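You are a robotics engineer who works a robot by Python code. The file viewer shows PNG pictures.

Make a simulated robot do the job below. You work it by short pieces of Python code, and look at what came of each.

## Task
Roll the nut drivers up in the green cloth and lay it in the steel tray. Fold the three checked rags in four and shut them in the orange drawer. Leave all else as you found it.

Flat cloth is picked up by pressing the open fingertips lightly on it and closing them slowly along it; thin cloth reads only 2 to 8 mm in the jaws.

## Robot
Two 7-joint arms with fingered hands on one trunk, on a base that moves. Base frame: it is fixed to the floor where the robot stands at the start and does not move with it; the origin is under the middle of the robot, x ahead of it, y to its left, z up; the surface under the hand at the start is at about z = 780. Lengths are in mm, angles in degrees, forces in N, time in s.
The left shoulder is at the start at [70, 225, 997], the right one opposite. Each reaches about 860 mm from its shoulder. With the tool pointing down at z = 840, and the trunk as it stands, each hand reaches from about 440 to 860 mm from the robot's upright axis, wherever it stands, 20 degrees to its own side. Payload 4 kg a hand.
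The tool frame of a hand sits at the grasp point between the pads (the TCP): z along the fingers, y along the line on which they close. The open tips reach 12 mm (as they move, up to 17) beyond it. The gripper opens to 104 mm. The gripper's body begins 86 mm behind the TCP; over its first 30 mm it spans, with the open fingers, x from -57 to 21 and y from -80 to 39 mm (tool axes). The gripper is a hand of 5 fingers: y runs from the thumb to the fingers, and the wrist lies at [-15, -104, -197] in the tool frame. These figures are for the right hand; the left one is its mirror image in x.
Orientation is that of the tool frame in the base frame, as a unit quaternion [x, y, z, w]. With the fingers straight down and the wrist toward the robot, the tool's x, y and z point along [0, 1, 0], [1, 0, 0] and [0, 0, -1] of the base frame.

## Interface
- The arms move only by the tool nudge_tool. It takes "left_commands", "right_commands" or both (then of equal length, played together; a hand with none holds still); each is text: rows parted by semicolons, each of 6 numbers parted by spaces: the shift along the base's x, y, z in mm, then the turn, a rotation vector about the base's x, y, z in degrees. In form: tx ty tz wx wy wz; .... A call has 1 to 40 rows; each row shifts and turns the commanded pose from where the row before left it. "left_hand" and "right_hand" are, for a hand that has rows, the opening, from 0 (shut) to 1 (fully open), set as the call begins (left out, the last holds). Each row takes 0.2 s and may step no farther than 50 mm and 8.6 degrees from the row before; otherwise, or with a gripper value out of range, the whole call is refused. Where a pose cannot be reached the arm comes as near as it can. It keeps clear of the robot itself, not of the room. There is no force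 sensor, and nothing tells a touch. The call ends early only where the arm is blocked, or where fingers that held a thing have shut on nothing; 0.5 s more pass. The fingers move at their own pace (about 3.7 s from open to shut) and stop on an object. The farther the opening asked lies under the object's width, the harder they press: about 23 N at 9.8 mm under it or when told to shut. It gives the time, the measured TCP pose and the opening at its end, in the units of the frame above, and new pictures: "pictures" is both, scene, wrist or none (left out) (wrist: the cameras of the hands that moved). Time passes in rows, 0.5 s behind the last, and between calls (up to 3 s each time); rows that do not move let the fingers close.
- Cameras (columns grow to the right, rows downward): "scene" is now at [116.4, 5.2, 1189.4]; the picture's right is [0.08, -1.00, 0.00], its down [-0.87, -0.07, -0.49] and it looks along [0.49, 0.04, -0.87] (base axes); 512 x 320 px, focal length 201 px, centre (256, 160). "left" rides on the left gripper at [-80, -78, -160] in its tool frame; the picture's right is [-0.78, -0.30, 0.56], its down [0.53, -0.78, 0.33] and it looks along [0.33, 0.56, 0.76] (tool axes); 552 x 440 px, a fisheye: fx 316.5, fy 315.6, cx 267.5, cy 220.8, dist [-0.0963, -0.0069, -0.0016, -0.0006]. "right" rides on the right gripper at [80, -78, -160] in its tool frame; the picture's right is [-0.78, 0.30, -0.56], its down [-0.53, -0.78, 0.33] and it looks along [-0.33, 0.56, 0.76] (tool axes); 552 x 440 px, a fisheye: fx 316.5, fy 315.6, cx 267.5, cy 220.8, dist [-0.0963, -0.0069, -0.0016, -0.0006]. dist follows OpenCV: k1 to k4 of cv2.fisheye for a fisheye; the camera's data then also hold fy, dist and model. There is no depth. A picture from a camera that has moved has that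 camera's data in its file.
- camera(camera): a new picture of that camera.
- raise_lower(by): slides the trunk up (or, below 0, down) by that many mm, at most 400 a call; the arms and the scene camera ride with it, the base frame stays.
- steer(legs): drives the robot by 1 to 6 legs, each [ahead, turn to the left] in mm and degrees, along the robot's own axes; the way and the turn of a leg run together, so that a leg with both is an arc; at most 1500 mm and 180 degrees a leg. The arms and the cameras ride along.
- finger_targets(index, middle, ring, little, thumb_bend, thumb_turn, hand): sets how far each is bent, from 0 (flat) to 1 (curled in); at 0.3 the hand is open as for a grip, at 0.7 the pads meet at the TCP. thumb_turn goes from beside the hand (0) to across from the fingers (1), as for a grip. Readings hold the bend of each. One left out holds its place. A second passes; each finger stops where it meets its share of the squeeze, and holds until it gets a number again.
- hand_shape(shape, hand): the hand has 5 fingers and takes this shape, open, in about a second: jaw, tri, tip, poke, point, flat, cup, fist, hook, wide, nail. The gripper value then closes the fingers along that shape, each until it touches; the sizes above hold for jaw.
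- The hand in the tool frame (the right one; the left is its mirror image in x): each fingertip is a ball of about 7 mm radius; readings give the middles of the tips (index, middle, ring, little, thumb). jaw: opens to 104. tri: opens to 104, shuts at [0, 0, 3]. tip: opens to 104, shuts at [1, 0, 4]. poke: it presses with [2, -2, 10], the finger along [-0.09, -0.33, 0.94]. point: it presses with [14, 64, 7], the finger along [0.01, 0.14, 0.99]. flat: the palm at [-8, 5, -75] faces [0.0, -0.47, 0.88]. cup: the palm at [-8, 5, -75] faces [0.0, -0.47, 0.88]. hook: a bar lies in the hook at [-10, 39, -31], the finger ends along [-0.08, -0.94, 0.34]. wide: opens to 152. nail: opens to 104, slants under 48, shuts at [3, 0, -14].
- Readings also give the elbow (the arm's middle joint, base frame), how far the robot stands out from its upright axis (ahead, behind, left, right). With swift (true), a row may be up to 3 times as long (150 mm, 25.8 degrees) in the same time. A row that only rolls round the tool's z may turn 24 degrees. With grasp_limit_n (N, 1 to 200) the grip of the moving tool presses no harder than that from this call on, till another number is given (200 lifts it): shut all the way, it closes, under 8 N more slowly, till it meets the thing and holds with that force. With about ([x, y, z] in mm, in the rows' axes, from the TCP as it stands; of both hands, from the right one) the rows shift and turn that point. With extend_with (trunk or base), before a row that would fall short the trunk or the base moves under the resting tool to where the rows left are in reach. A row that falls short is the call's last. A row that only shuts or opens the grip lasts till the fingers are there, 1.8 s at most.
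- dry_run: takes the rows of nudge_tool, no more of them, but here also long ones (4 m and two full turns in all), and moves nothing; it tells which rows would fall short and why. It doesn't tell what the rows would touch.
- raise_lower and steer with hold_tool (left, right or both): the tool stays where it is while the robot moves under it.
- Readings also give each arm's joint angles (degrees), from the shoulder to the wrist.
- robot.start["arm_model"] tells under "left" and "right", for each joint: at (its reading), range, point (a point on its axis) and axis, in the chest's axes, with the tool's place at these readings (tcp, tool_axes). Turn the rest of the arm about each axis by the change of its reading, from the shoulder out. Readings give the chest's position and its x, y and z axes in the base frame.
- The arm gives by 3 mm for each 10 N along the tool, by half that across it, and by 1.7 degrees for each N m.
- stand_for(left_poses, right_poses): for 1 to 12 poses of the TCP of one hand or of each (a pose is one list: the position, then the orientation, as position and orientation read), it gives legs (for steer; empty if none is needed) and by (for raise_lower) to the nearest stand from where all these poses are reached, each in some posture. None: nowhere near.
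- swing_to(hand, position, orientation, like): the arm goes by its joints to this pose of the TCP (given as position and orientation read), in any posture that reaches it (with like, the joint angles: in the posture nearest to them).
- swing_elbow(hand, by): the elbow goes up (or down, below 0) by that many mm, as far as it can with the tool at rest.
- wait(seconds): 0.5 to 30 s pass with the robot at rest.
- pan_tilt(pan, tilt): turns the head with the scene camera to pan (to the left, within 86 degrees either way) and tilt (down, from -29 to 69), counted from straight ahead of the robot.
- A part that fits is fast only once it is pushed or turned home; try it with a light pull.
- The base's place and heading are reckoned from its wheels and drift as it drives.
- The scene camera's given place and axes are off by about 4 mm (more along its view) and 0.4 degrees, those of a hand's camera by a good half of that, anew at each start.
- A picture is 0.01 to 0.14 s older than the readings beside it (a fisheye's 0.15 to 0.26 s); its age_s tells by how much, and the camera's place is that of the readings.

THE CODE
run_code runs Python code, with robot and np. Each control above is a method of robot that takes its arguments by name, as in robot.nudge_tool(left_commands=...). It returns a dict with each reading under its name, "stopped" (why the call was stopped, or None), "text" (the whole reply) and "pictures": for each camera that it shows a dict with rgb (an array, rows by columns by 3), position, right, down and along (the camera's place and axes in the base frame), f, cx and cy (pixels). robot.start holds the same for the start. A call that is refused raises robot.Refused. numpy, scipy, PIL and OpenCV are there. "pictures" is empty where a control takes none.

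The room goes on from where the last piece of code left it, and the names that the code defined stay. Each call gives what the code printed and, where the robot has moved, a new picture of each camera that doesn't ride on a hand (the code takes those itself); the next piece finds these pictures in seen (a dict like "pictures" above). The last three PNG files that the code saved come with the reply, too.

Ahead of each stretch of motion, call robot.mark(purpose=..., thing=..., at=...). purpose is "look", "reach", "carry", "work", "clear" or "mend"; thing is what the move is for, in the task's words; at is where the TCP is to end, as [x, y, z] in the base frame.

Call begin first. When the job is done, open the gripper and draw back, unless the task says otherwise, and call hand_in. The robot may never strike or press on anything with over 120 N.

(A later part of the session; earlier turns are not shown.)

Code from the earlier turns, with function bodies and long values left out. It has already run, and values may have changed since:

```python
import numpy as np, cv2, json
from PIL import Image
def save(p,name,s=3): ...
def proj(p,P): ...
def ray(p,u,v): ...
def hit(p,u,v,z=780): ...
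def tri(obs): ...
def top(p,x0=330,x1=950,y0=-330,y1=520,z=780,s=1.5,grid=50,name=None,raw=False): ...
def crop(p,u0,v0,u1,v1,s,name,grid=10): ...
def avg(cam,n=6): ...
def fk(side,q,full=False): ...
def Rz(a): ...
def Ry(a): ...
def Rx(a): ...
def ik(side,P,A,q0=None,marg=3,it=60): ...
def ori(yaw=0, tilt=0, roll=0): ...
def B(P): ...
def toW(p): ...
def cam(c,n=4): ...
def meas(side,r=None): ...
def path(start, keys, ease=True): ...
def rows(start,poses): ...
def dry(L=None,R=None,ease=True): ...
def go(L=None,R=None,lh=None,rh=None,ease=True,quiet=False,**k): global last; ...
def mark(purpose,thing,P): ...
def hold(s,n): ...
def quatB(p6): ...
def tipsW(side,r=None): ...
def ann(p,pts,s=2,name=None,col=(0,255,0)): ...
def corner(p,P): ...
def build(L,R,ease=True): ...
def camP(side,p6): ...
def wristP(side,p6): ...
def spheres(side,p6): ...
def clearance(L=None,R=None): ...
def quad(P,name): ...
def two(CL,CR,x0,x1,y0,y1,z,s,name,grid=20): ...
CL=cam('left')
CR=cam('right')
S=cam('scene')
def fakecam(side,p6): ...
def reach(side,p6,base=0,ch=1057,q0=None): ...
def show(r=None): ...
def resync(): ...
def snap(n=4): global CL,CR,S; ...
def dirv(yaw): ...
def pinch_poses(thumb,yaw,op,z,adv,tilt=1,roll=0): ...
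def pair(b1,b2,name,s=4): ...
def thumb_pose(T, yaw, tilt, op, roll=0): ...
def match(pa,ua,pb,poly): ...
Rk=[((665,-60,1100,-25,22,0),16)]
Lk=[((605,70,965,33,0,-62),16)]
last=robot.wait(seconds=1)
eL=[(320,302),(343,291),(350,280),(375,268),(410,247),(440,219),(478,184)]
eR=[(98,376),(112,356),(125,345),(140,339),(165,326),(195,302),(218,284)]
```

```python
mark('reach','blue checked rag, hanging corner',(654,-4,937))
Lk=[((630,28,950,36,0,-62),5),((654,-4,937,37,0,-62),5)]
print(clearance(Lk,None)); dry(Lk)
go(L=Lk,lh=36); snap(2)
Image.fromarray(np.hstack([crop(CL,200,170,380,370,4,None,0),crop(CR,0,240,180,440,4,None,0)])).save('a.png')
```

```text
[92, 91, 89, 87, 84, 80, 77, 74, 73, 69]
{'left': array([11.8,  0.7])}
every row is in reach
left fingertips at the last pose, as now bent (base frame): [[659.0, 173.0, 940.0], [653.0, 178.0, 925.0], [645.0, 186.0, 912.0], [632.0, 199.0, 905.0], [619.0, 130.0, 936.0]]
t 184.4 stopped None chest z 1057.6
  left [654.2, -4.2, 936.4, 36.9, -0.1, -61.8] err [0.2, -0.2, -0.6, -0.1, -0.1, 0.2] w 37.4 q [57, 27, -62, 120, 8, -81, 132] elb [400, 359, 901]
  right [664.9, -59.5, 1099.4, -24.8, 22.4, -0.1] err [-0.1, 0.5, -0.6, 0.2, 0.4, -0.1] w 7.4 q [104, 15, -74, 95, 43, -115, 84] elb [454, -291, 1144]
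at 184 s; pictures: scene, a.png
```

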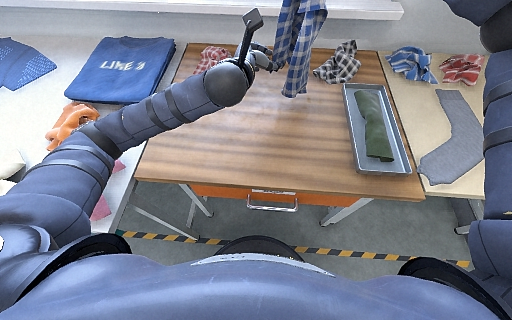

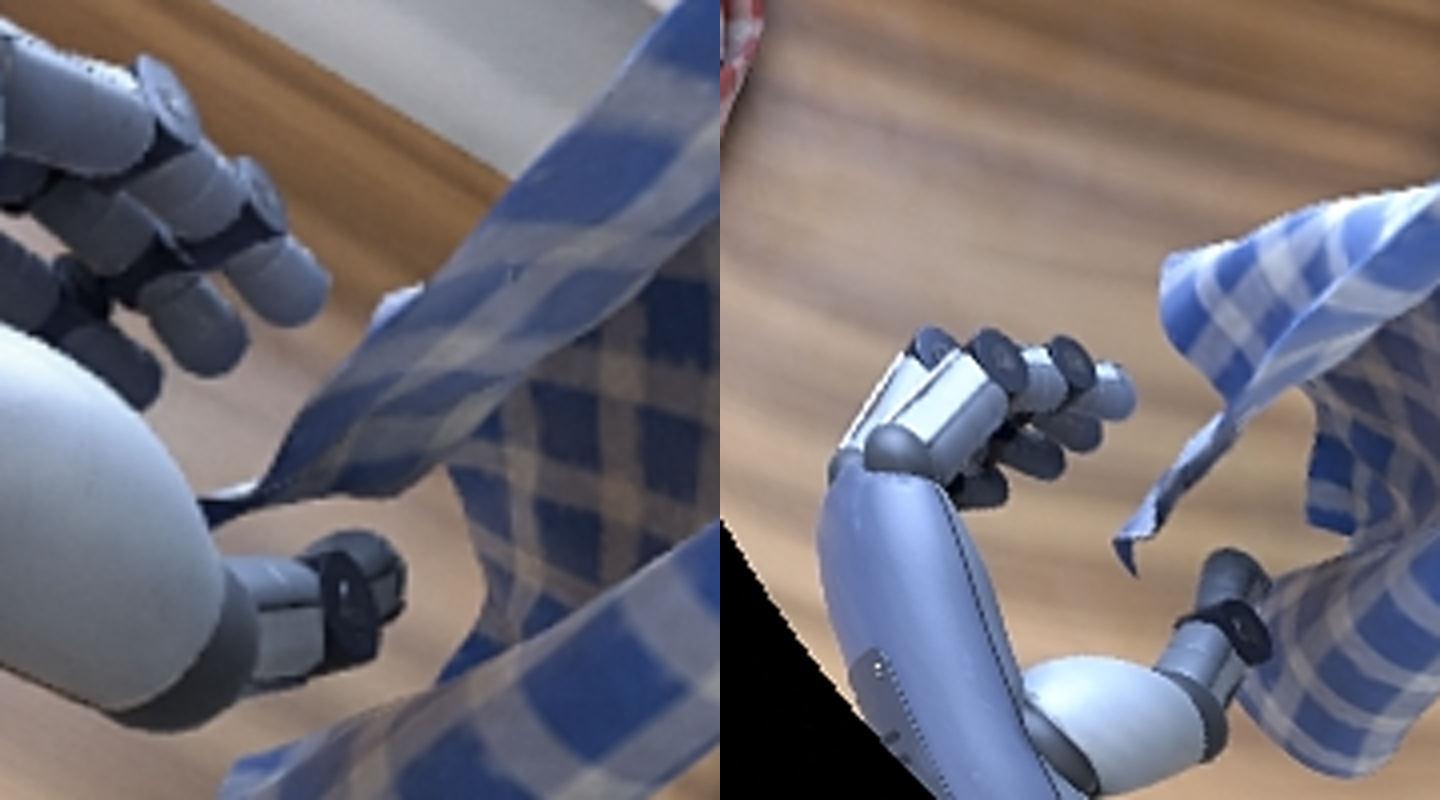

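```python
go(L=[((656,-6,936,37,0,-62),7)],lh=0,grasp_limit_n=12); print(last['left_fingertips']); snap(2)
Image.fromarray(np.hstack([crop(CL,200,170,380,370,4,None,0),crop(CR,0,240,180,440,4,None,0)])).save('a.png')
```

```text
t 188.1 stopped None chest z 1057.6
  left [656.1, -5.8, 935.9, 36.9, -0.1, -61.8] err [0.1, 0.2, -0.1, -0.1, -0.1, 0.2] w 0.0 q [57, 26, -62, 119, 8, -81, 132] elb [400, 357, 901]
  right [664.9, -59.5, 1099.6, -24.8, 22.4, -0.1] err [-0.1, 0.5, -0.4, 0.2, 0.4, -0.1] w 7.4 q [104, 15, -74, 95, 43, -115, 84] elb [454, -291, 1144]
[[-6.8, 4.2, 5.2], [10.8, 1.0, 4.0], [28.2, -1.1, 1.5], [42.1, 2.1, -11.1], [0.4, -6.3, 4.2]]
at 188 s; pictures: scene, a.png
```

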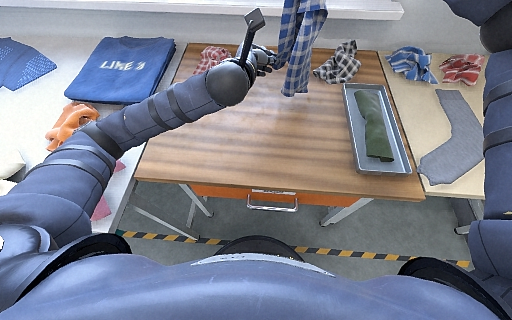

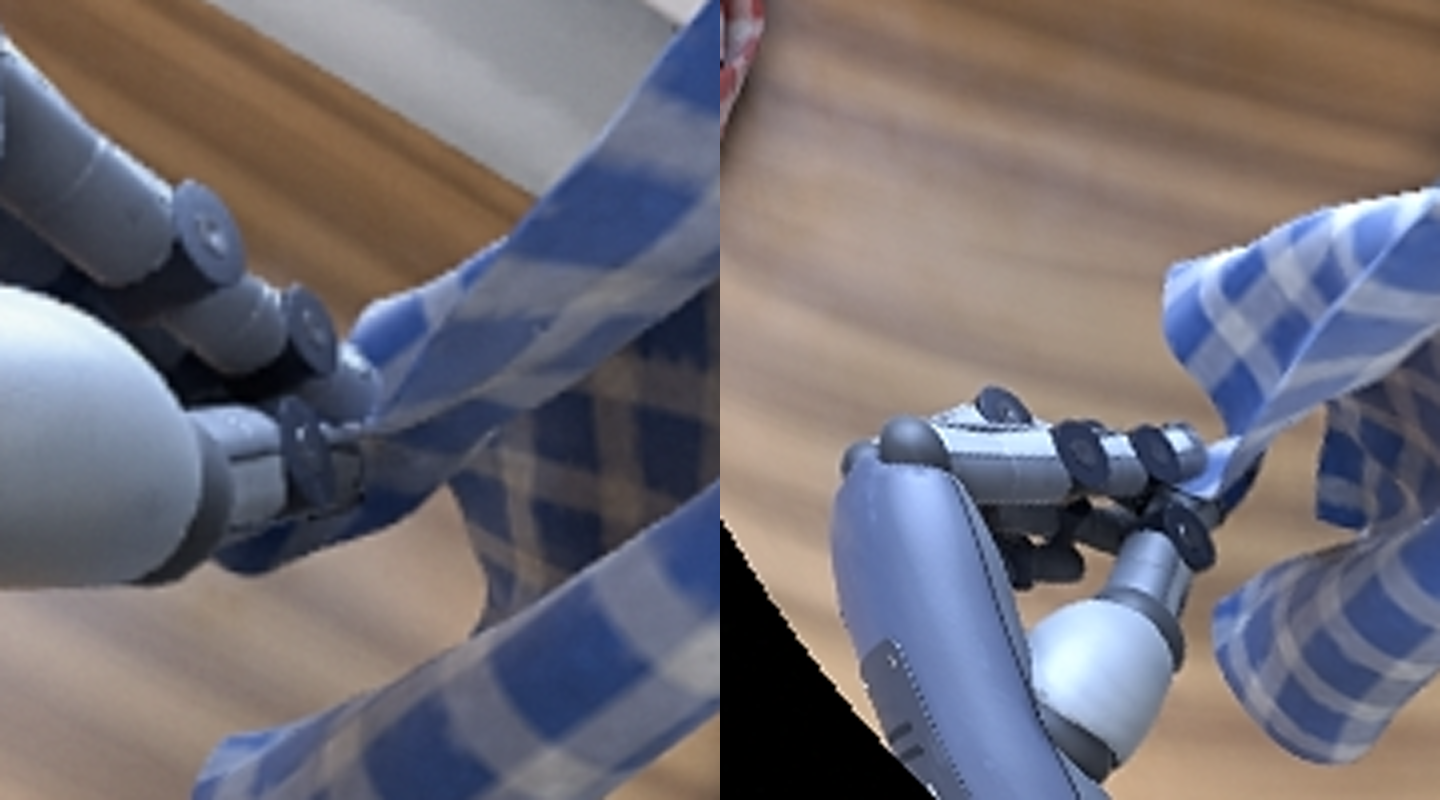

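```python
snap(6)
Image.fromarray(np.hstack([crop(CL,235,235,325,325,8,None,0),crop(CR,60,320,150,410,8,None,0)])).save('a.png'); crop(S,240,30,310,100,10,'c.png');
```

```text
at 188 s; pictures: a.png, c.png
```

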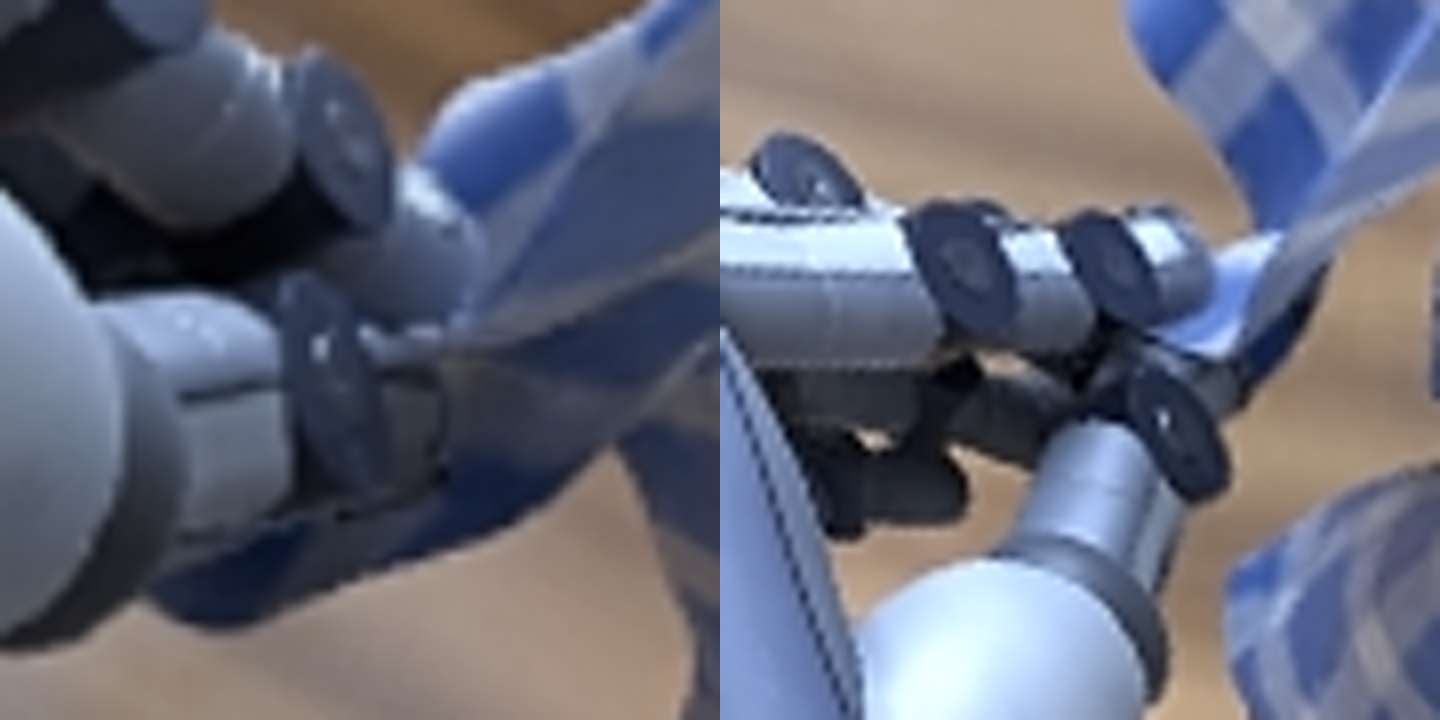

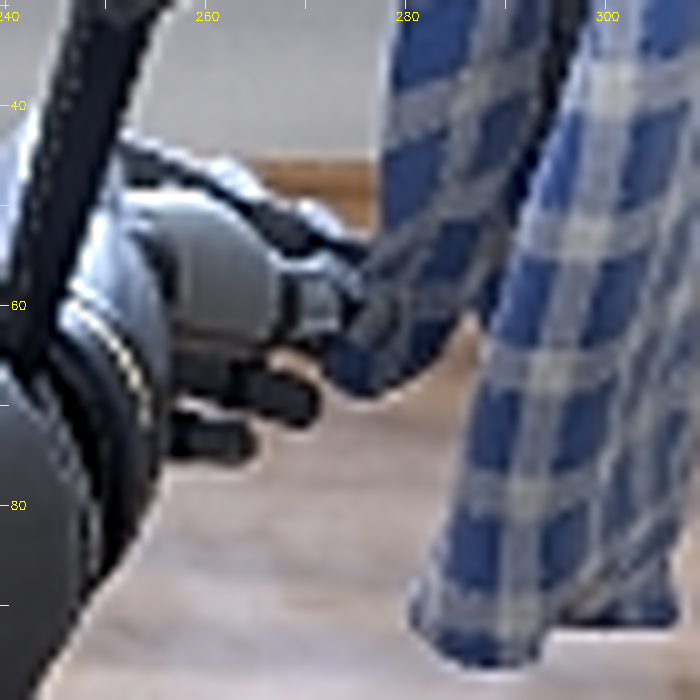

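```python
mark('work','blue checked rag, spreading',(650,75,1040))
Lk=[((648,35,960,28,0,-55),5),((650,85,1040,5,8,-30),8)]
Rk=[((660,-80,1085,-5,22,0),13)]
print(clearance(Lk,Rk)); dry(Lk,Rk)
go(L=Lk,R=Rk); print(last['left_fingertips']); snap(2)
ann(CL,[],name='a.png'); ann(CR,[],name='b.png'); crop(S,200,0,360,120,8,'c.png');
```

```text
[69, 71, 66, 55, 46, 36, 27, 20, 15, 14, 16, 18, 21]
{'left': array([14.7,  5.4]), 'right': array([2.5, 2. ])}
every row is in reach
left fingertips at the last pose, as now bent (base frame): [[617.0, 233.0, 1040.0], [611.0, 248.0, 1031.0], [603.0, 263.0, 1025.0], [600.0, 281.0, 1030.0], [606.0, 236.0, 1036.0]]
right fingertips at the last pose, as now bent (base frame): [[669.0, 90.0, 1086.0], [670.0, 73.0, 1085.0], [668.0, 55.0, 1086.0], [668.0, 40.0, 1098.0], [656.0, 83.0, 1083.0]]
t 191.2 stopped None chest z 1054.8
  left [650.7, 85.9, 1040.1, 5.1, 8.1, -29.7] err [0.7, 0.9, 0.1, 0.1, 0.1, 0.3] w 0.0 q [83, 41, -57, 110, 61, -78, 77] elb [399, 430, 1036]
  right [659.9, -79.3, 1084.7, -5.3, 22.3, -0.1] err [-0.1, 0.7, -0.3, -0.3, 0.3, -0.1] w 7.4 q [109, 30, -80, 107, 52, -93, 77] elb [422, -372, 1152]
[[-6.8, 4.2, 5.2], [11.4, 3.0, 3.3], [28.2, -1.1, 1.5], [42.1, 2.1, -11.1], [2.0, -4.2, 3.8]]
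at 192 s; pictures: scene, a.png, b.png, c.png
```

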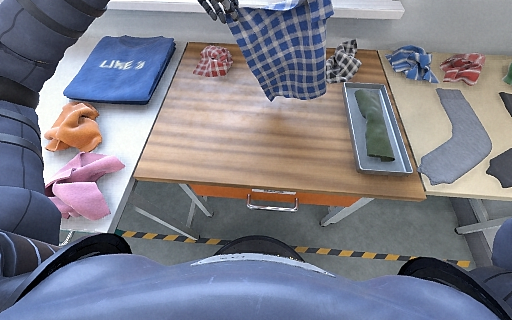

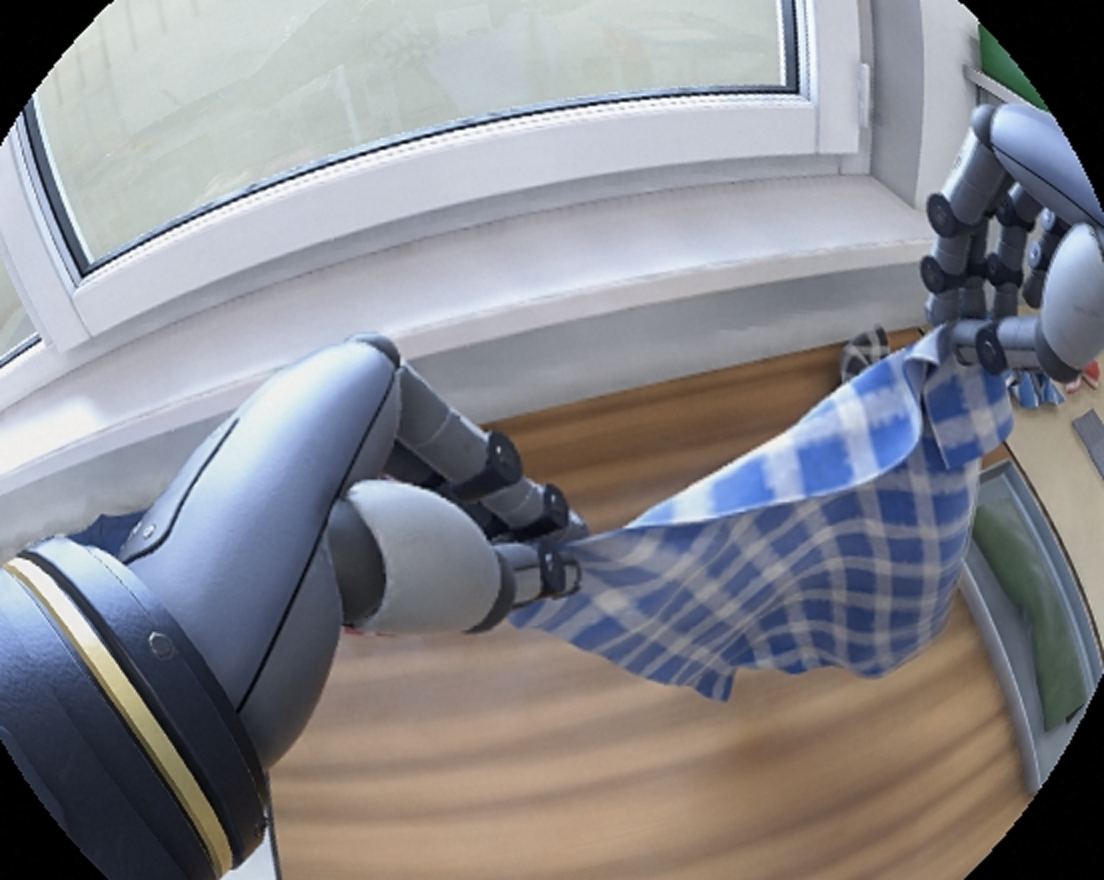

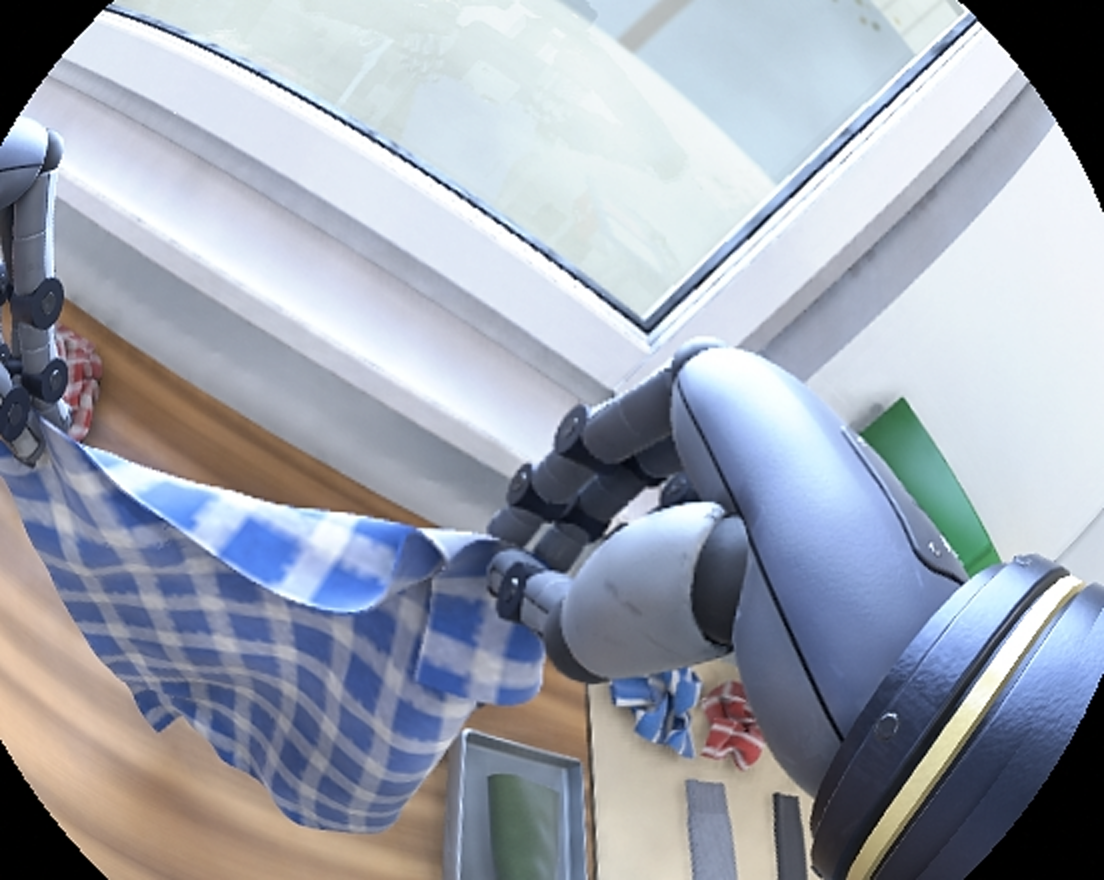

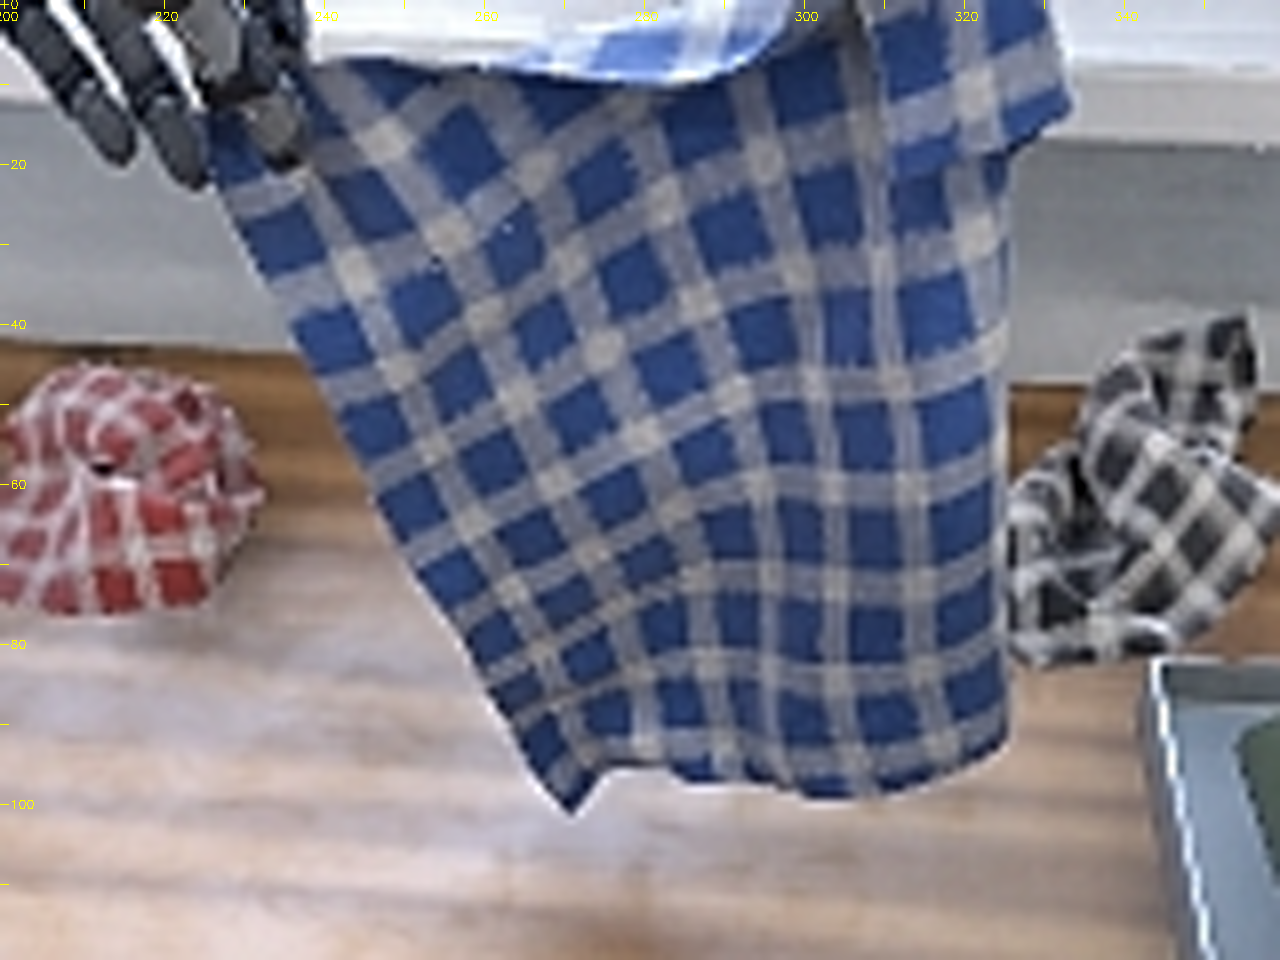

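```python
mark('work','blue checked rag, new grip at the corner',(650,-45,1005))
Lk=[((655,80,1110,5,14,-22),6),((655,35,1160,5,18,-15),8)]
Rk=[((658,-82,1060,-8,14,20),6),((652,-50,1005,-18,0,55),8)]
print(clearance(Lk,Rk)); dry(Lk,Rk)
go(L=Lk,R=Rk)
go(R=hold('right',3)+[((628,-105,965,-20,0,60),7)],rh=42); last=robot.wait(seconds=1); snap()
ann(CL,[],name='a.png'); ann(CR,[],name='b.png'); crop(S,200,0,360,120,8,'c.png');
```

```text
[23, 26, 32, 39, 48, 57, 65, 72, 78, 86, 94, 102, 109, 111]
{'left': array([14.,  2.]), 'right': array([10.3,  5.8])}
every row is in reach
left fingertips at the last pose, as now bent (base frame): [[634.0, 187.0, 1158.0], [628.0, 204.0, 1154.0], [620.0, 219.0, 1152.0], [614.0, 235.0, 1161.0], [624.0, 192.0, 1154.0]]
right fingertips at the last pose, as now bent (base frame): [[655.0, 115.0, 1008.0], [653.0, 105.0, 994.0], [648.0, 93.0, 982.0], [649.0, 75.0, 976.0], [640.0, 110.0, 1005.0]]
t 195.1 stopped None chest z 1056.6
  left [654.7, 35.0, 1159.4, 4.7, 17.8, -14.9] err [-0.3, -0.0, -0.6, -0.3, -0.2, 0.1] w 0.0 q [103, 24, -61, 97, 56, -94, 72] elb [439, 343, 1137]
  right [651.5, -49.5, 1004.7, -18.1, -0.0, 55.1] err [-0.5, 0.5, -0.3, -0.1, -0.0, 0.1] w 7.4 q [78, 47, -67, 118, 47, -59, 114] elb [380, -451, 1017]
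t 198.7 stopped None chest z 1056.6
  left [654.7, 35.4, 1159.4, 4.7, 17.8, -15.0] err [-0.3, 0.4, -0.6, -0.3, -0.2, 0.0] w 0.0 q [103, 24, -61, 98, 56, -94, 72] elb [439, 344, 1137]
  right [627.5, -105.0, 964.4, -19.9, -0.0, 59.8] err [-0.5, -0.0, -0.6, 0.1, -0.0, -0.2] w 41.4 q [67, 60, -64, 126, 40, -48, 119] elb [314, -500, 994]
at 200 s; pictures: scene, a.png, b.png, c.png
```

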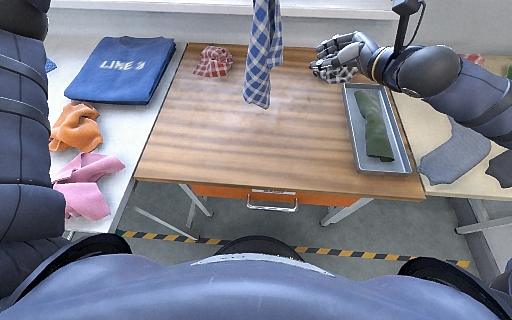

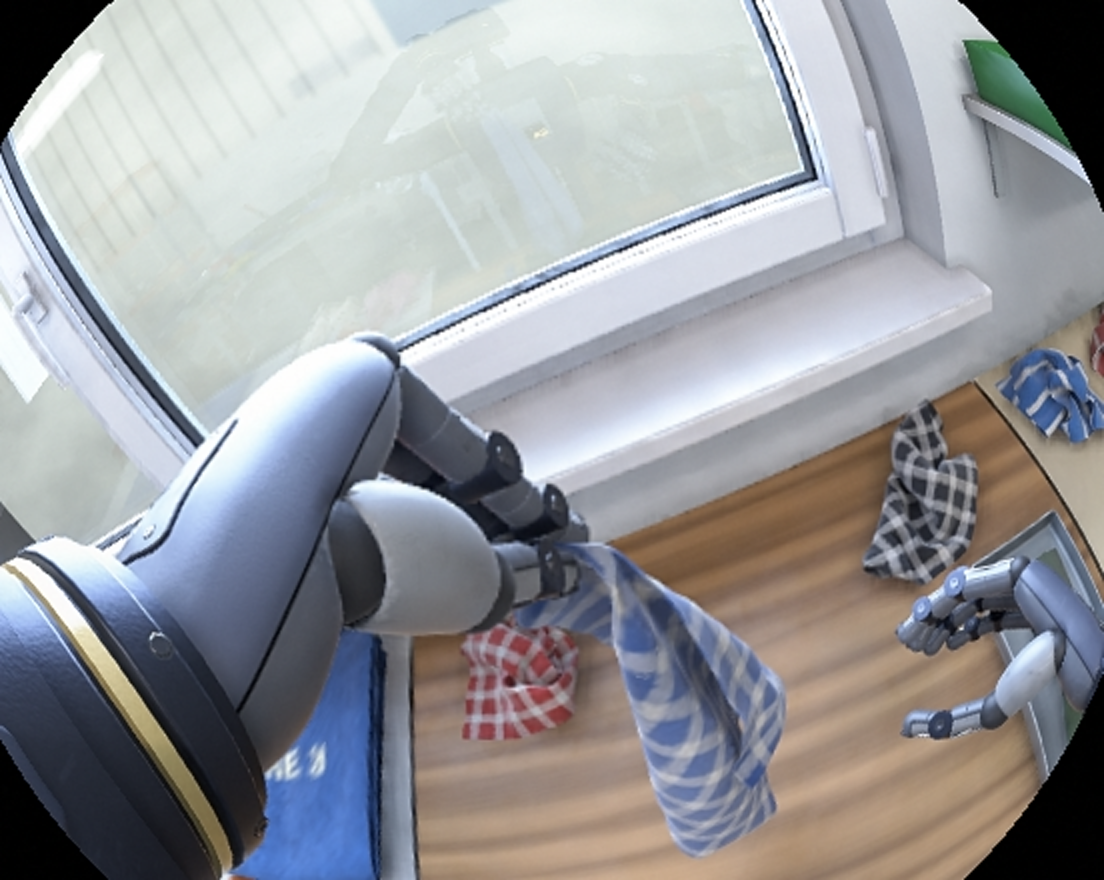

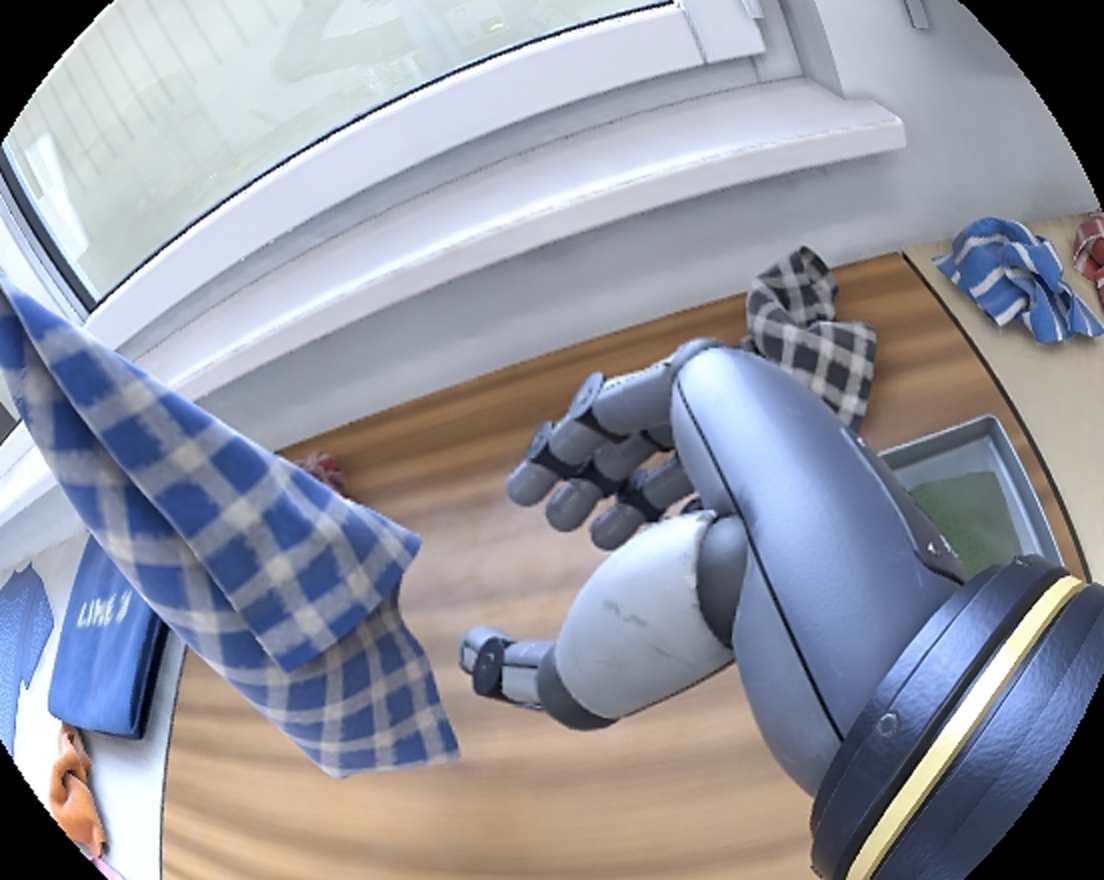

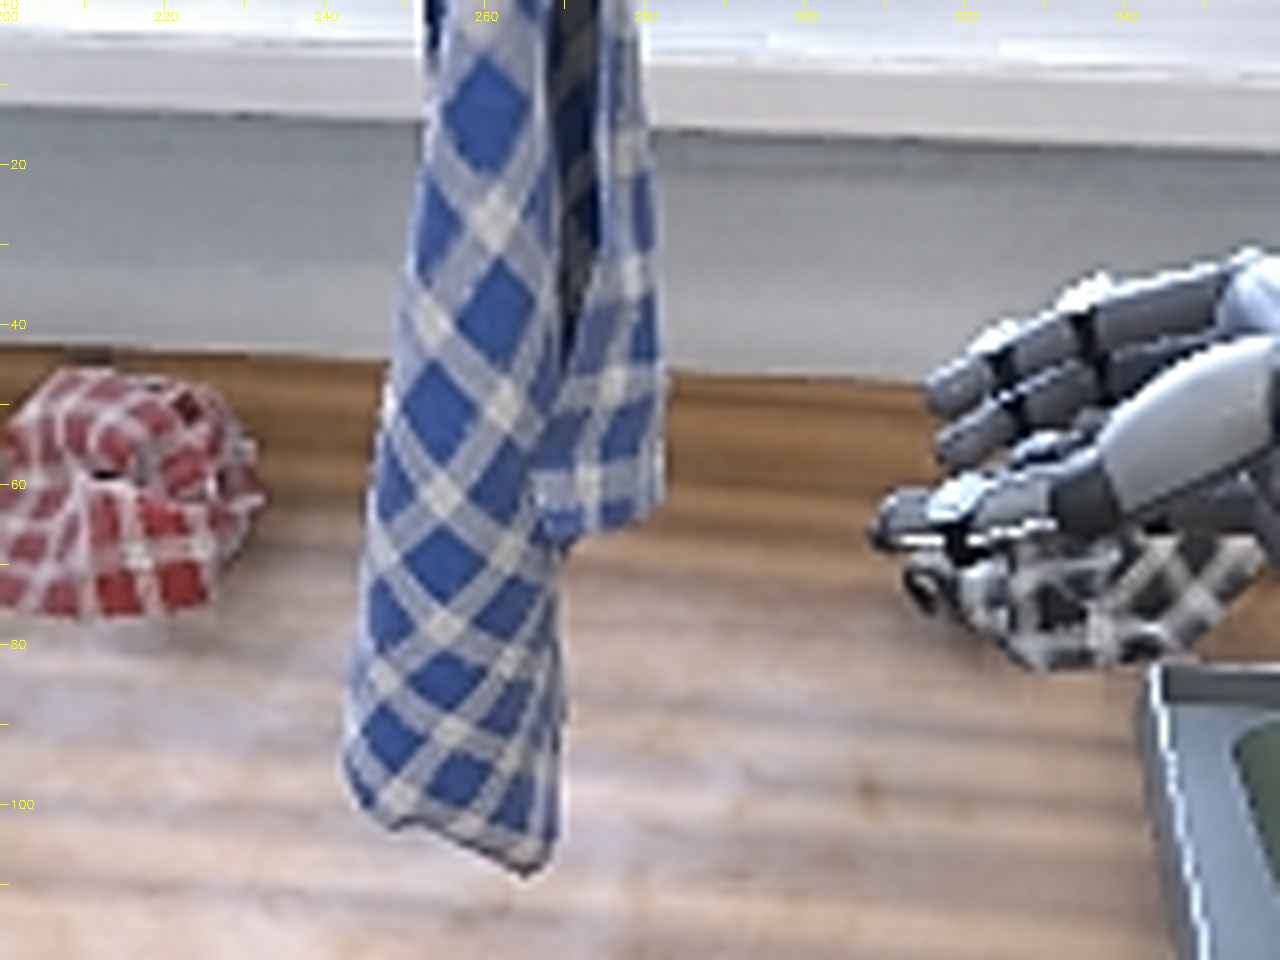

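```python
crop(CL,270,260,410,440,6,'a.png'); crop(CR,0,135,250,400,4,'b.png')
print('corner',tri([(CR,143.5,335.5),(S,267,68)]),tri([(CR,143.5,335.5),(CL,370,395)]))
print('outer lobe',tri([(CR,209,272),(S,282,60),(CL,392,350)]))
print('bottom',tri([(CR,229,378),(S,266,109),(CL,387,403)]))
```

```text
corner (array([609.6,  13.5, 941.6]), array([0.1, 0.1])) (array([612.9,  14.2, 941. ]), array([2.7, 2.7]))
outer lobe (array([677.2, -27.2, 916.1]), array([4.7, 4.1, 4.6]))
bottom (array([615.4,   6.5, 802.1]), array([6.2, 4. , 9.6]))
at 200 s; pictures: a.png, b.png
```

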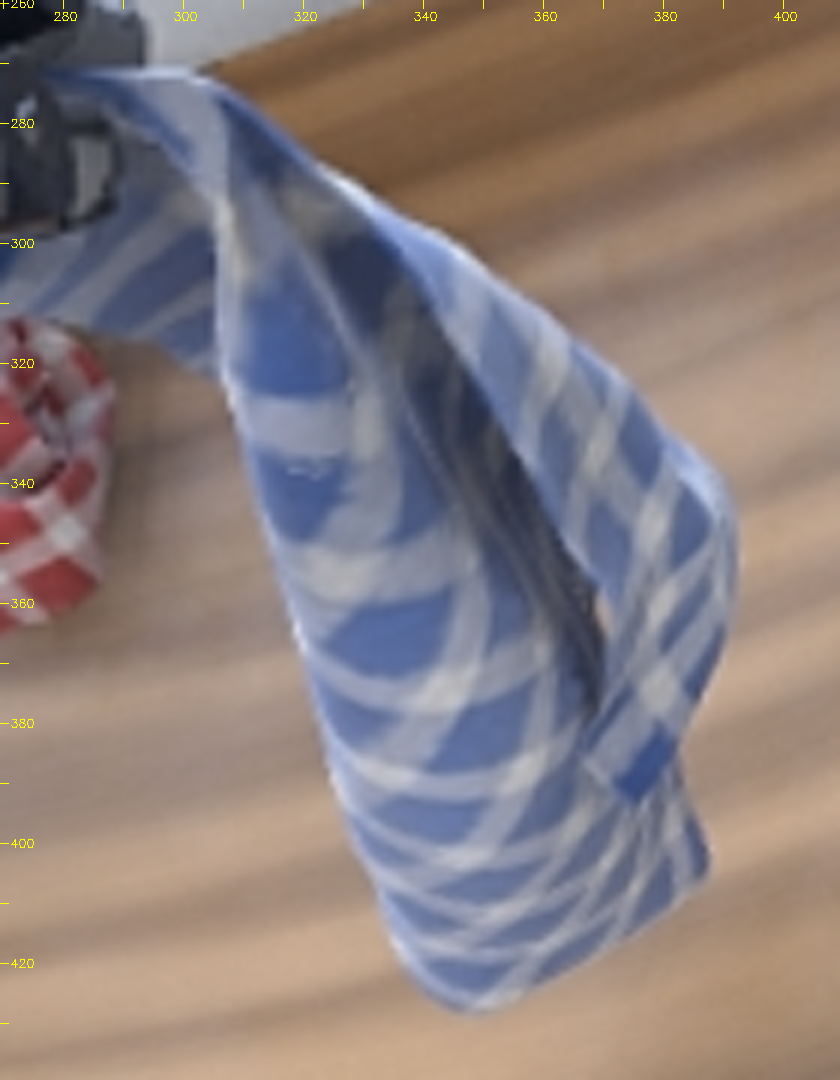

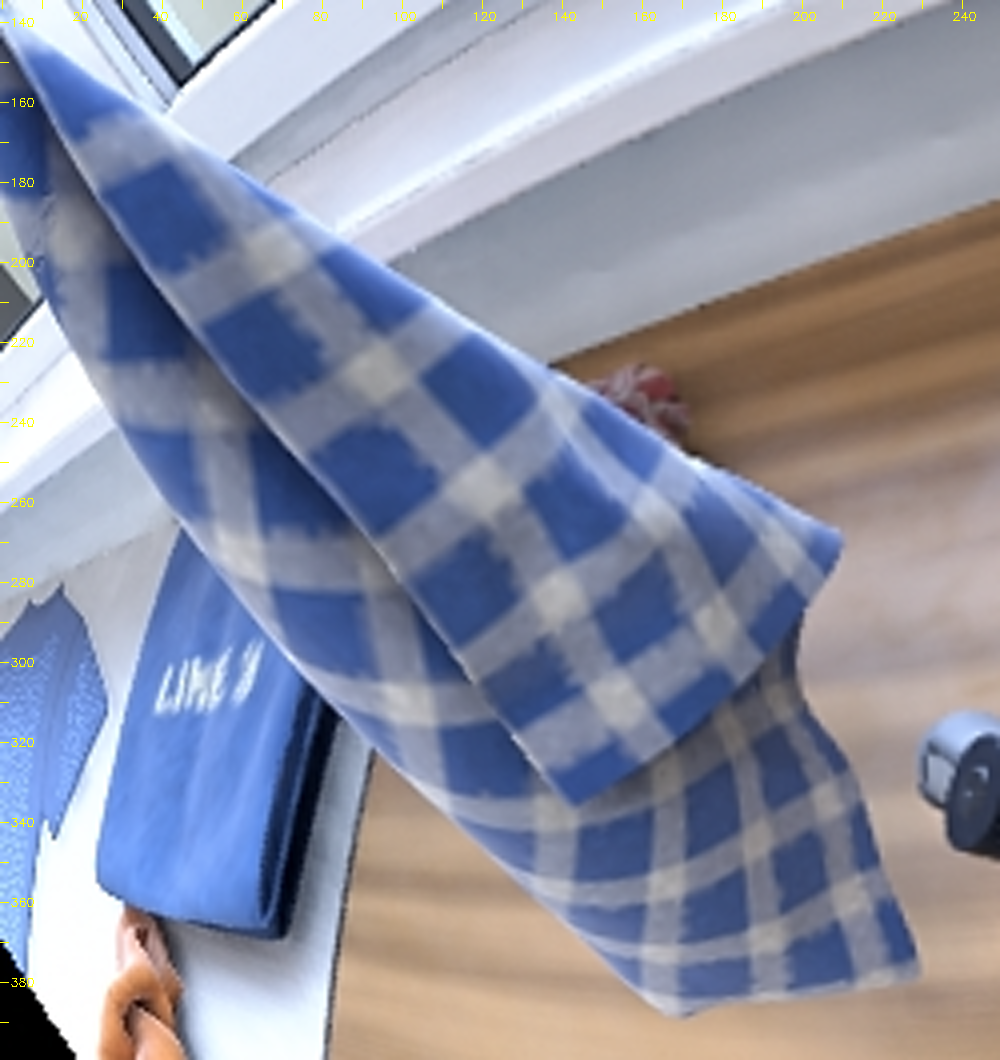

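```python
for yl in (60,75,90):
    for P in ((690,20,1150),(720,-20,1150)):
        print('L',yl,P,reach('left',(*P,yl,10,-45),70))
for yr in (-30,-45,-60):
    for P in ((690,-30,950),(720,-70,950)):
        print('R',yr,P,reach('right',(*P,yr,0,62),70))
Lk=[((715,-10,1150,78,10,-45),16)]; Rk=[((655,-135,985,-40,0,62),16)]
print(clearance(Lk,Rk)); dry(Lk,Rk)
```

```text
L 60 (690, 20, 1150) (np.float64(0.0), [106.0, 12.0, -74.0, 92.0, 40.0, -112.0, 131.0], [452.0, 275.0, 1154.0])
L 60 (720, -20, 1150) (np.float64(0.1), [102.0, 3.0, -68.0, 79.0, 30.0, -110.0, 124.0], [462.0, 222.0, 1131.0])
L 75 (690, 20, 1150) (np.float64(0.1), [123.0, 5.0, -95.0, 81.0, 60.0, -110.0, 149.0], [419.0, 233.0, 1233.0])
L 75 (720, -20, 1150) (np.float64(0.0), [117.0, -4.0, -91.0, 67.0, 51.0, -110.0, 142.0], [432.0, 183.0, 1206.0])
L 90 (690, 20, 1150) (np.float64(0.0), [129.0, -6.0, -109.0, 67.0, 74.0, -112.0, 156.0], [398.0, 171.0, 1257.0])
L 90 (720, -20, 1150) (np.float64(0.1), [123.0, -16.0, -106.0, 47.0, 66.0, -111.0, 147.0], [405.0, 115.0, 1221.0])
R -30 (690, -30, 950) (np.float64(0.0), [66.0, 38.0, -67.0, 114.0, 21.0, -62.0, 131.0], [392.0, -413.0, 955.0])
R -30 (720, -70, 950) (np.float64(0.0), [67.0, 42.0, -65.0, 109.0, 26.0, -55.0, 126.0], [379.0, -433.0, 963.0])
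R -45 (690, -30, 950) (np.float64(0.3), [66.0, 30.0, -68.0, 115.0, 11.0, -83.0, 141.0], [413.0, -374.0, 945.0])
R -45 (720, -70, 950) (np.float64(0.1), [66.0, 35.0, -66.0, 112.0, 14.0, -75.0, 138.0], [399.0, -401.0, 951.0])
R -60 (690, -30, 950) (np.float64(0.0), [67.0, 21.0, -70.0, 111.0, 3.0, -101.0, 147.0], [433.0, -324.0, 940.0])
R -60 (720, -70, 950) (np.float64(0.0), [67.0, 27.0, -68.0, 109.0, 6.0, -93.0, 145.0], [422.0, -356.0, 945.0])
[188, 186, 182, 177, 172, 168, 163, 156, 143, 128, 113, 99, 88, 79, 72, 67]
{'left': array([6.2, 5.9]), 'right': array([3.7, 1.6])}
every row is in reach
left fingertips at the last pose, as now bent (base frame): [[704.0, 168.0, 1152.0], [691.0, 168.0, 1140.0], [677.0, 166.0, 1129.0], [658.0, 168.0, 1129.0], [698.0, 159.0, 1145.0]]
right fingertips at the last pose, as now bent (base frame): [[696.0, 21.0, 988.0], [692.0, 14.0, 973.0], [687.0, 4.0, 960.0], [682.0, -13.0, 952.0], [643.0, 43.0, 983.0]]
at 200 s; pictures: scene
```

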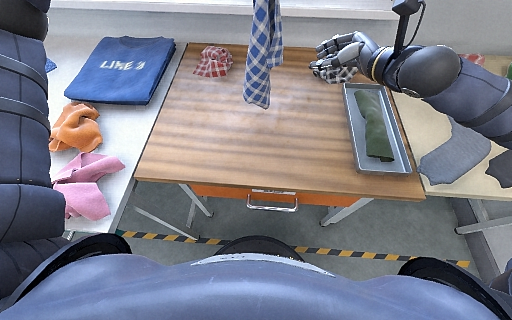

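```python
mark('reach','blue checked rag, second corner',(700,-60,950))
go(L=Lk,R=Rk); last=robot.wait(seconds=1); snap()
ann(CL,[],name='a.png'); ann(CR,[],name='b.png'); crop(S,200,0,360,120,8,'c.png');
```

```text
t 204.1 stopped None chest z 1057.1
  left [714.9, -9.2, 1149.8, 77.9, 10.4, -45.0] err [-0.1, 0.8, -0.2, -0.1, 0.4, -0.0] w 0.0 q [118, -4, -92, 68, 53, -112, 144] elb [431, 185, 1210]
  right [655.0, -134.5, 984.3, -39.9, -0.2, 62.0] err [0.0, 0.5, -0.7, 0.1, -0.2, 0.0] w 41.4 q [68, 54, -63, 128, 26, -70, 136] elb [337, -482, 989]
at 211 s; pictures: scene, a.png, b.png, c.png
```

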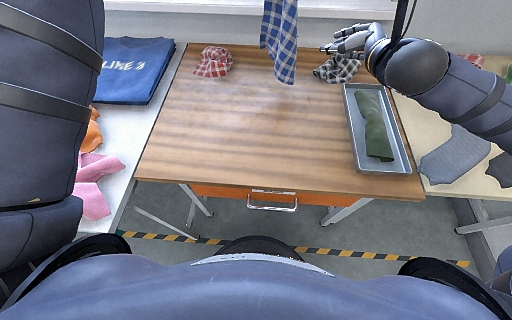

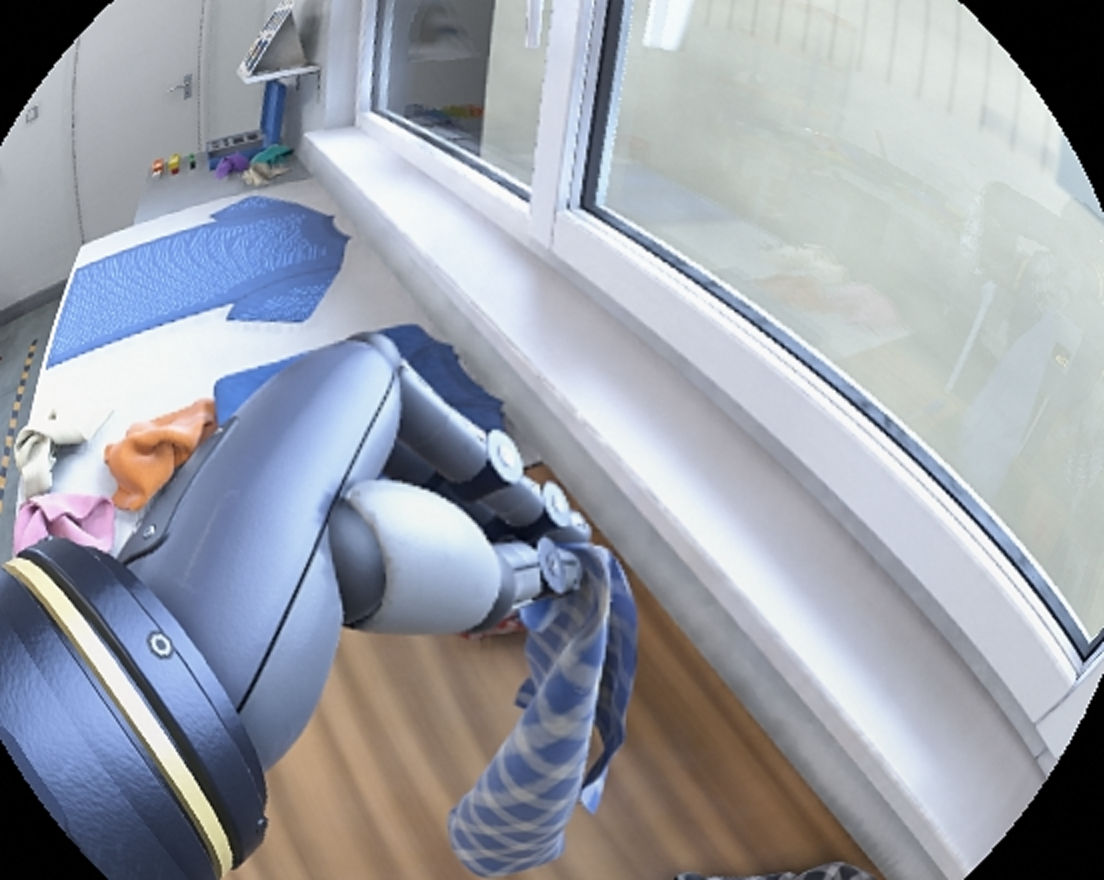

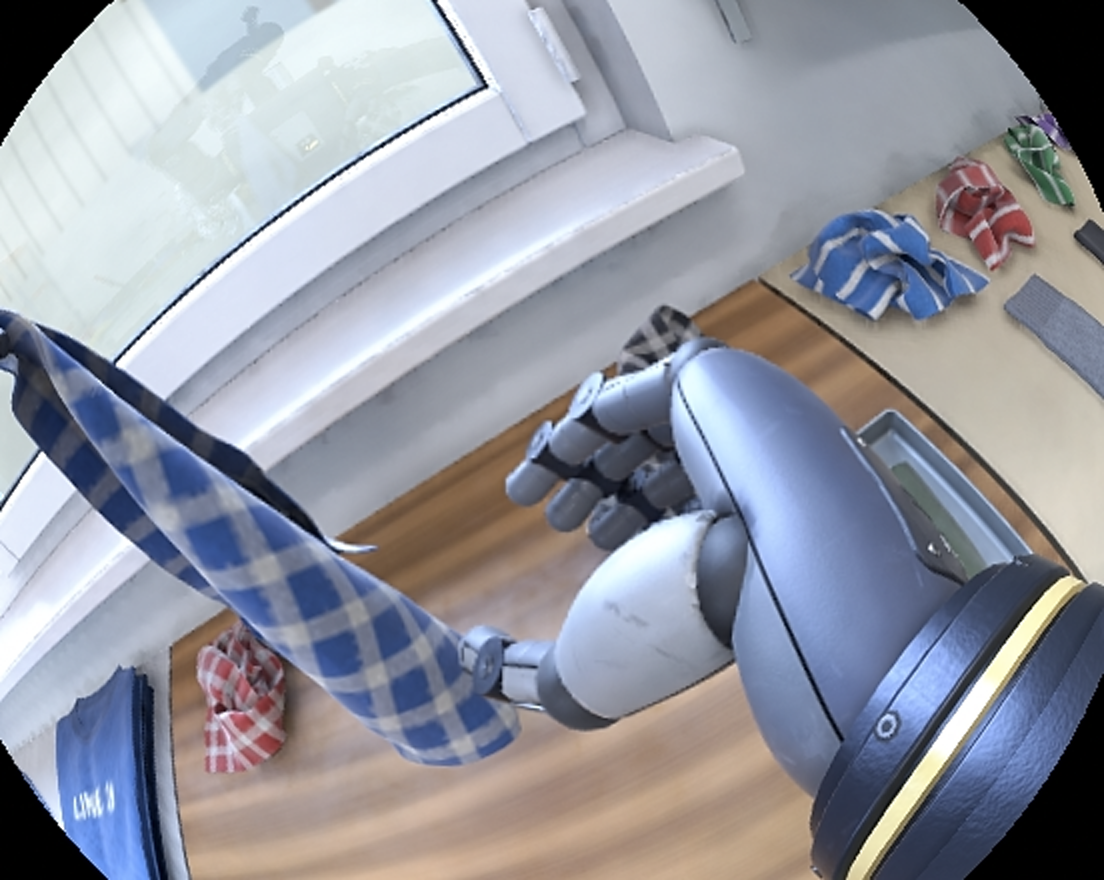

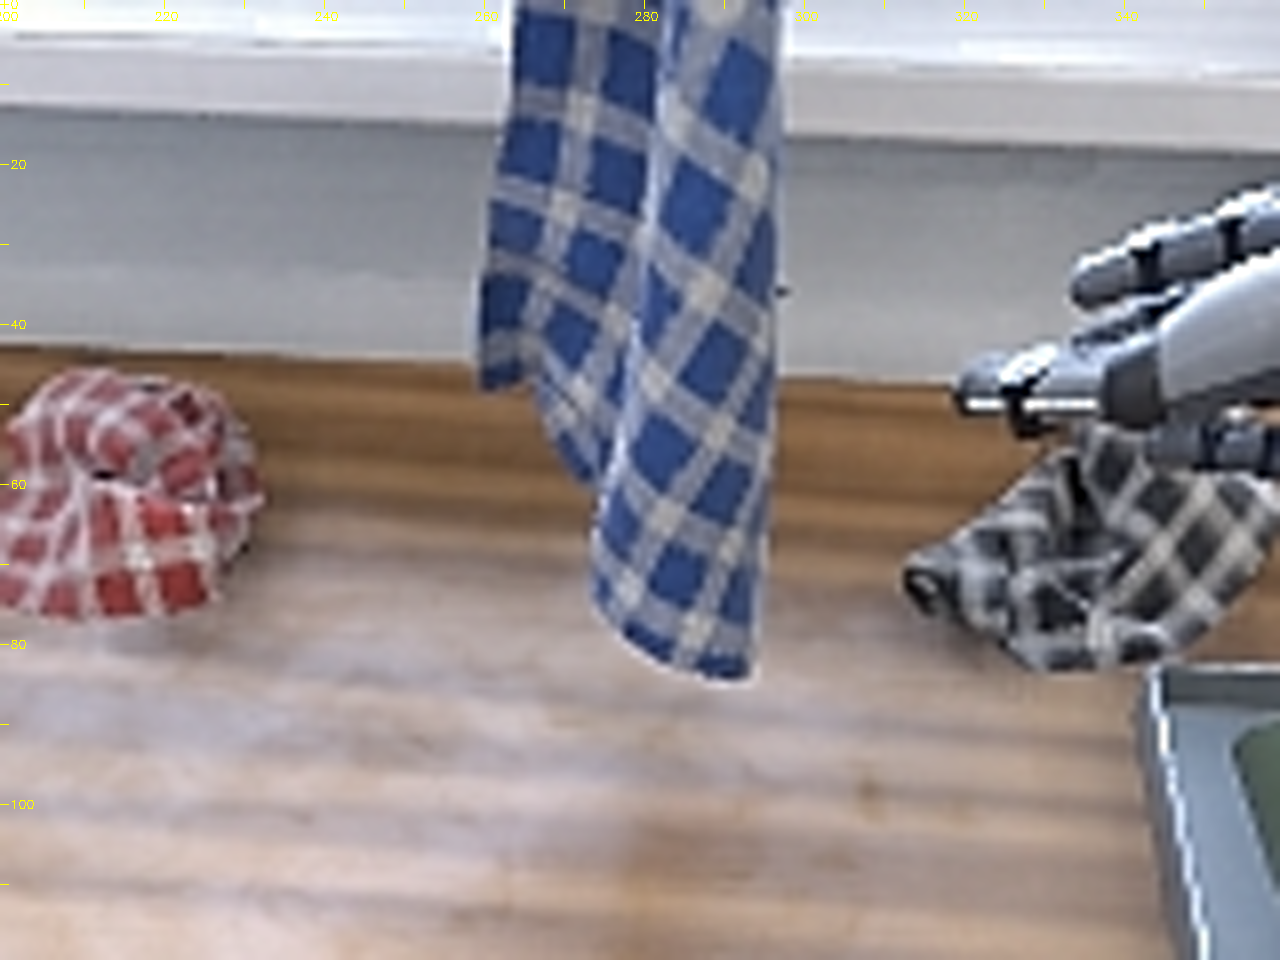

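```python
Image.fromarray(np.hstack([crop(CL,250,290,340,430,7,None),crop(CR,95,190,215,330,7,None)])).save('a.png')
C=tri([(CR,188,274),(CL,296.5,406),(S,298,36)]); print(C)
print('C4',tri([(S,260,48),(CL,259,352)]))
# plan view of the rag from the left camera at the corner's height
top(CL,640,840,-110,70,z=C[0][2]+10,s=4,grid=20,name='b.png');
```

```text
(array([739.9, -62.6, 945. ]), array([1.9, 2.3, 1.8]))
C4 (array([754.1,  38.5, 899.8]), array([1., 1.]))
at 211 s; pictures: a.png, b.png
```

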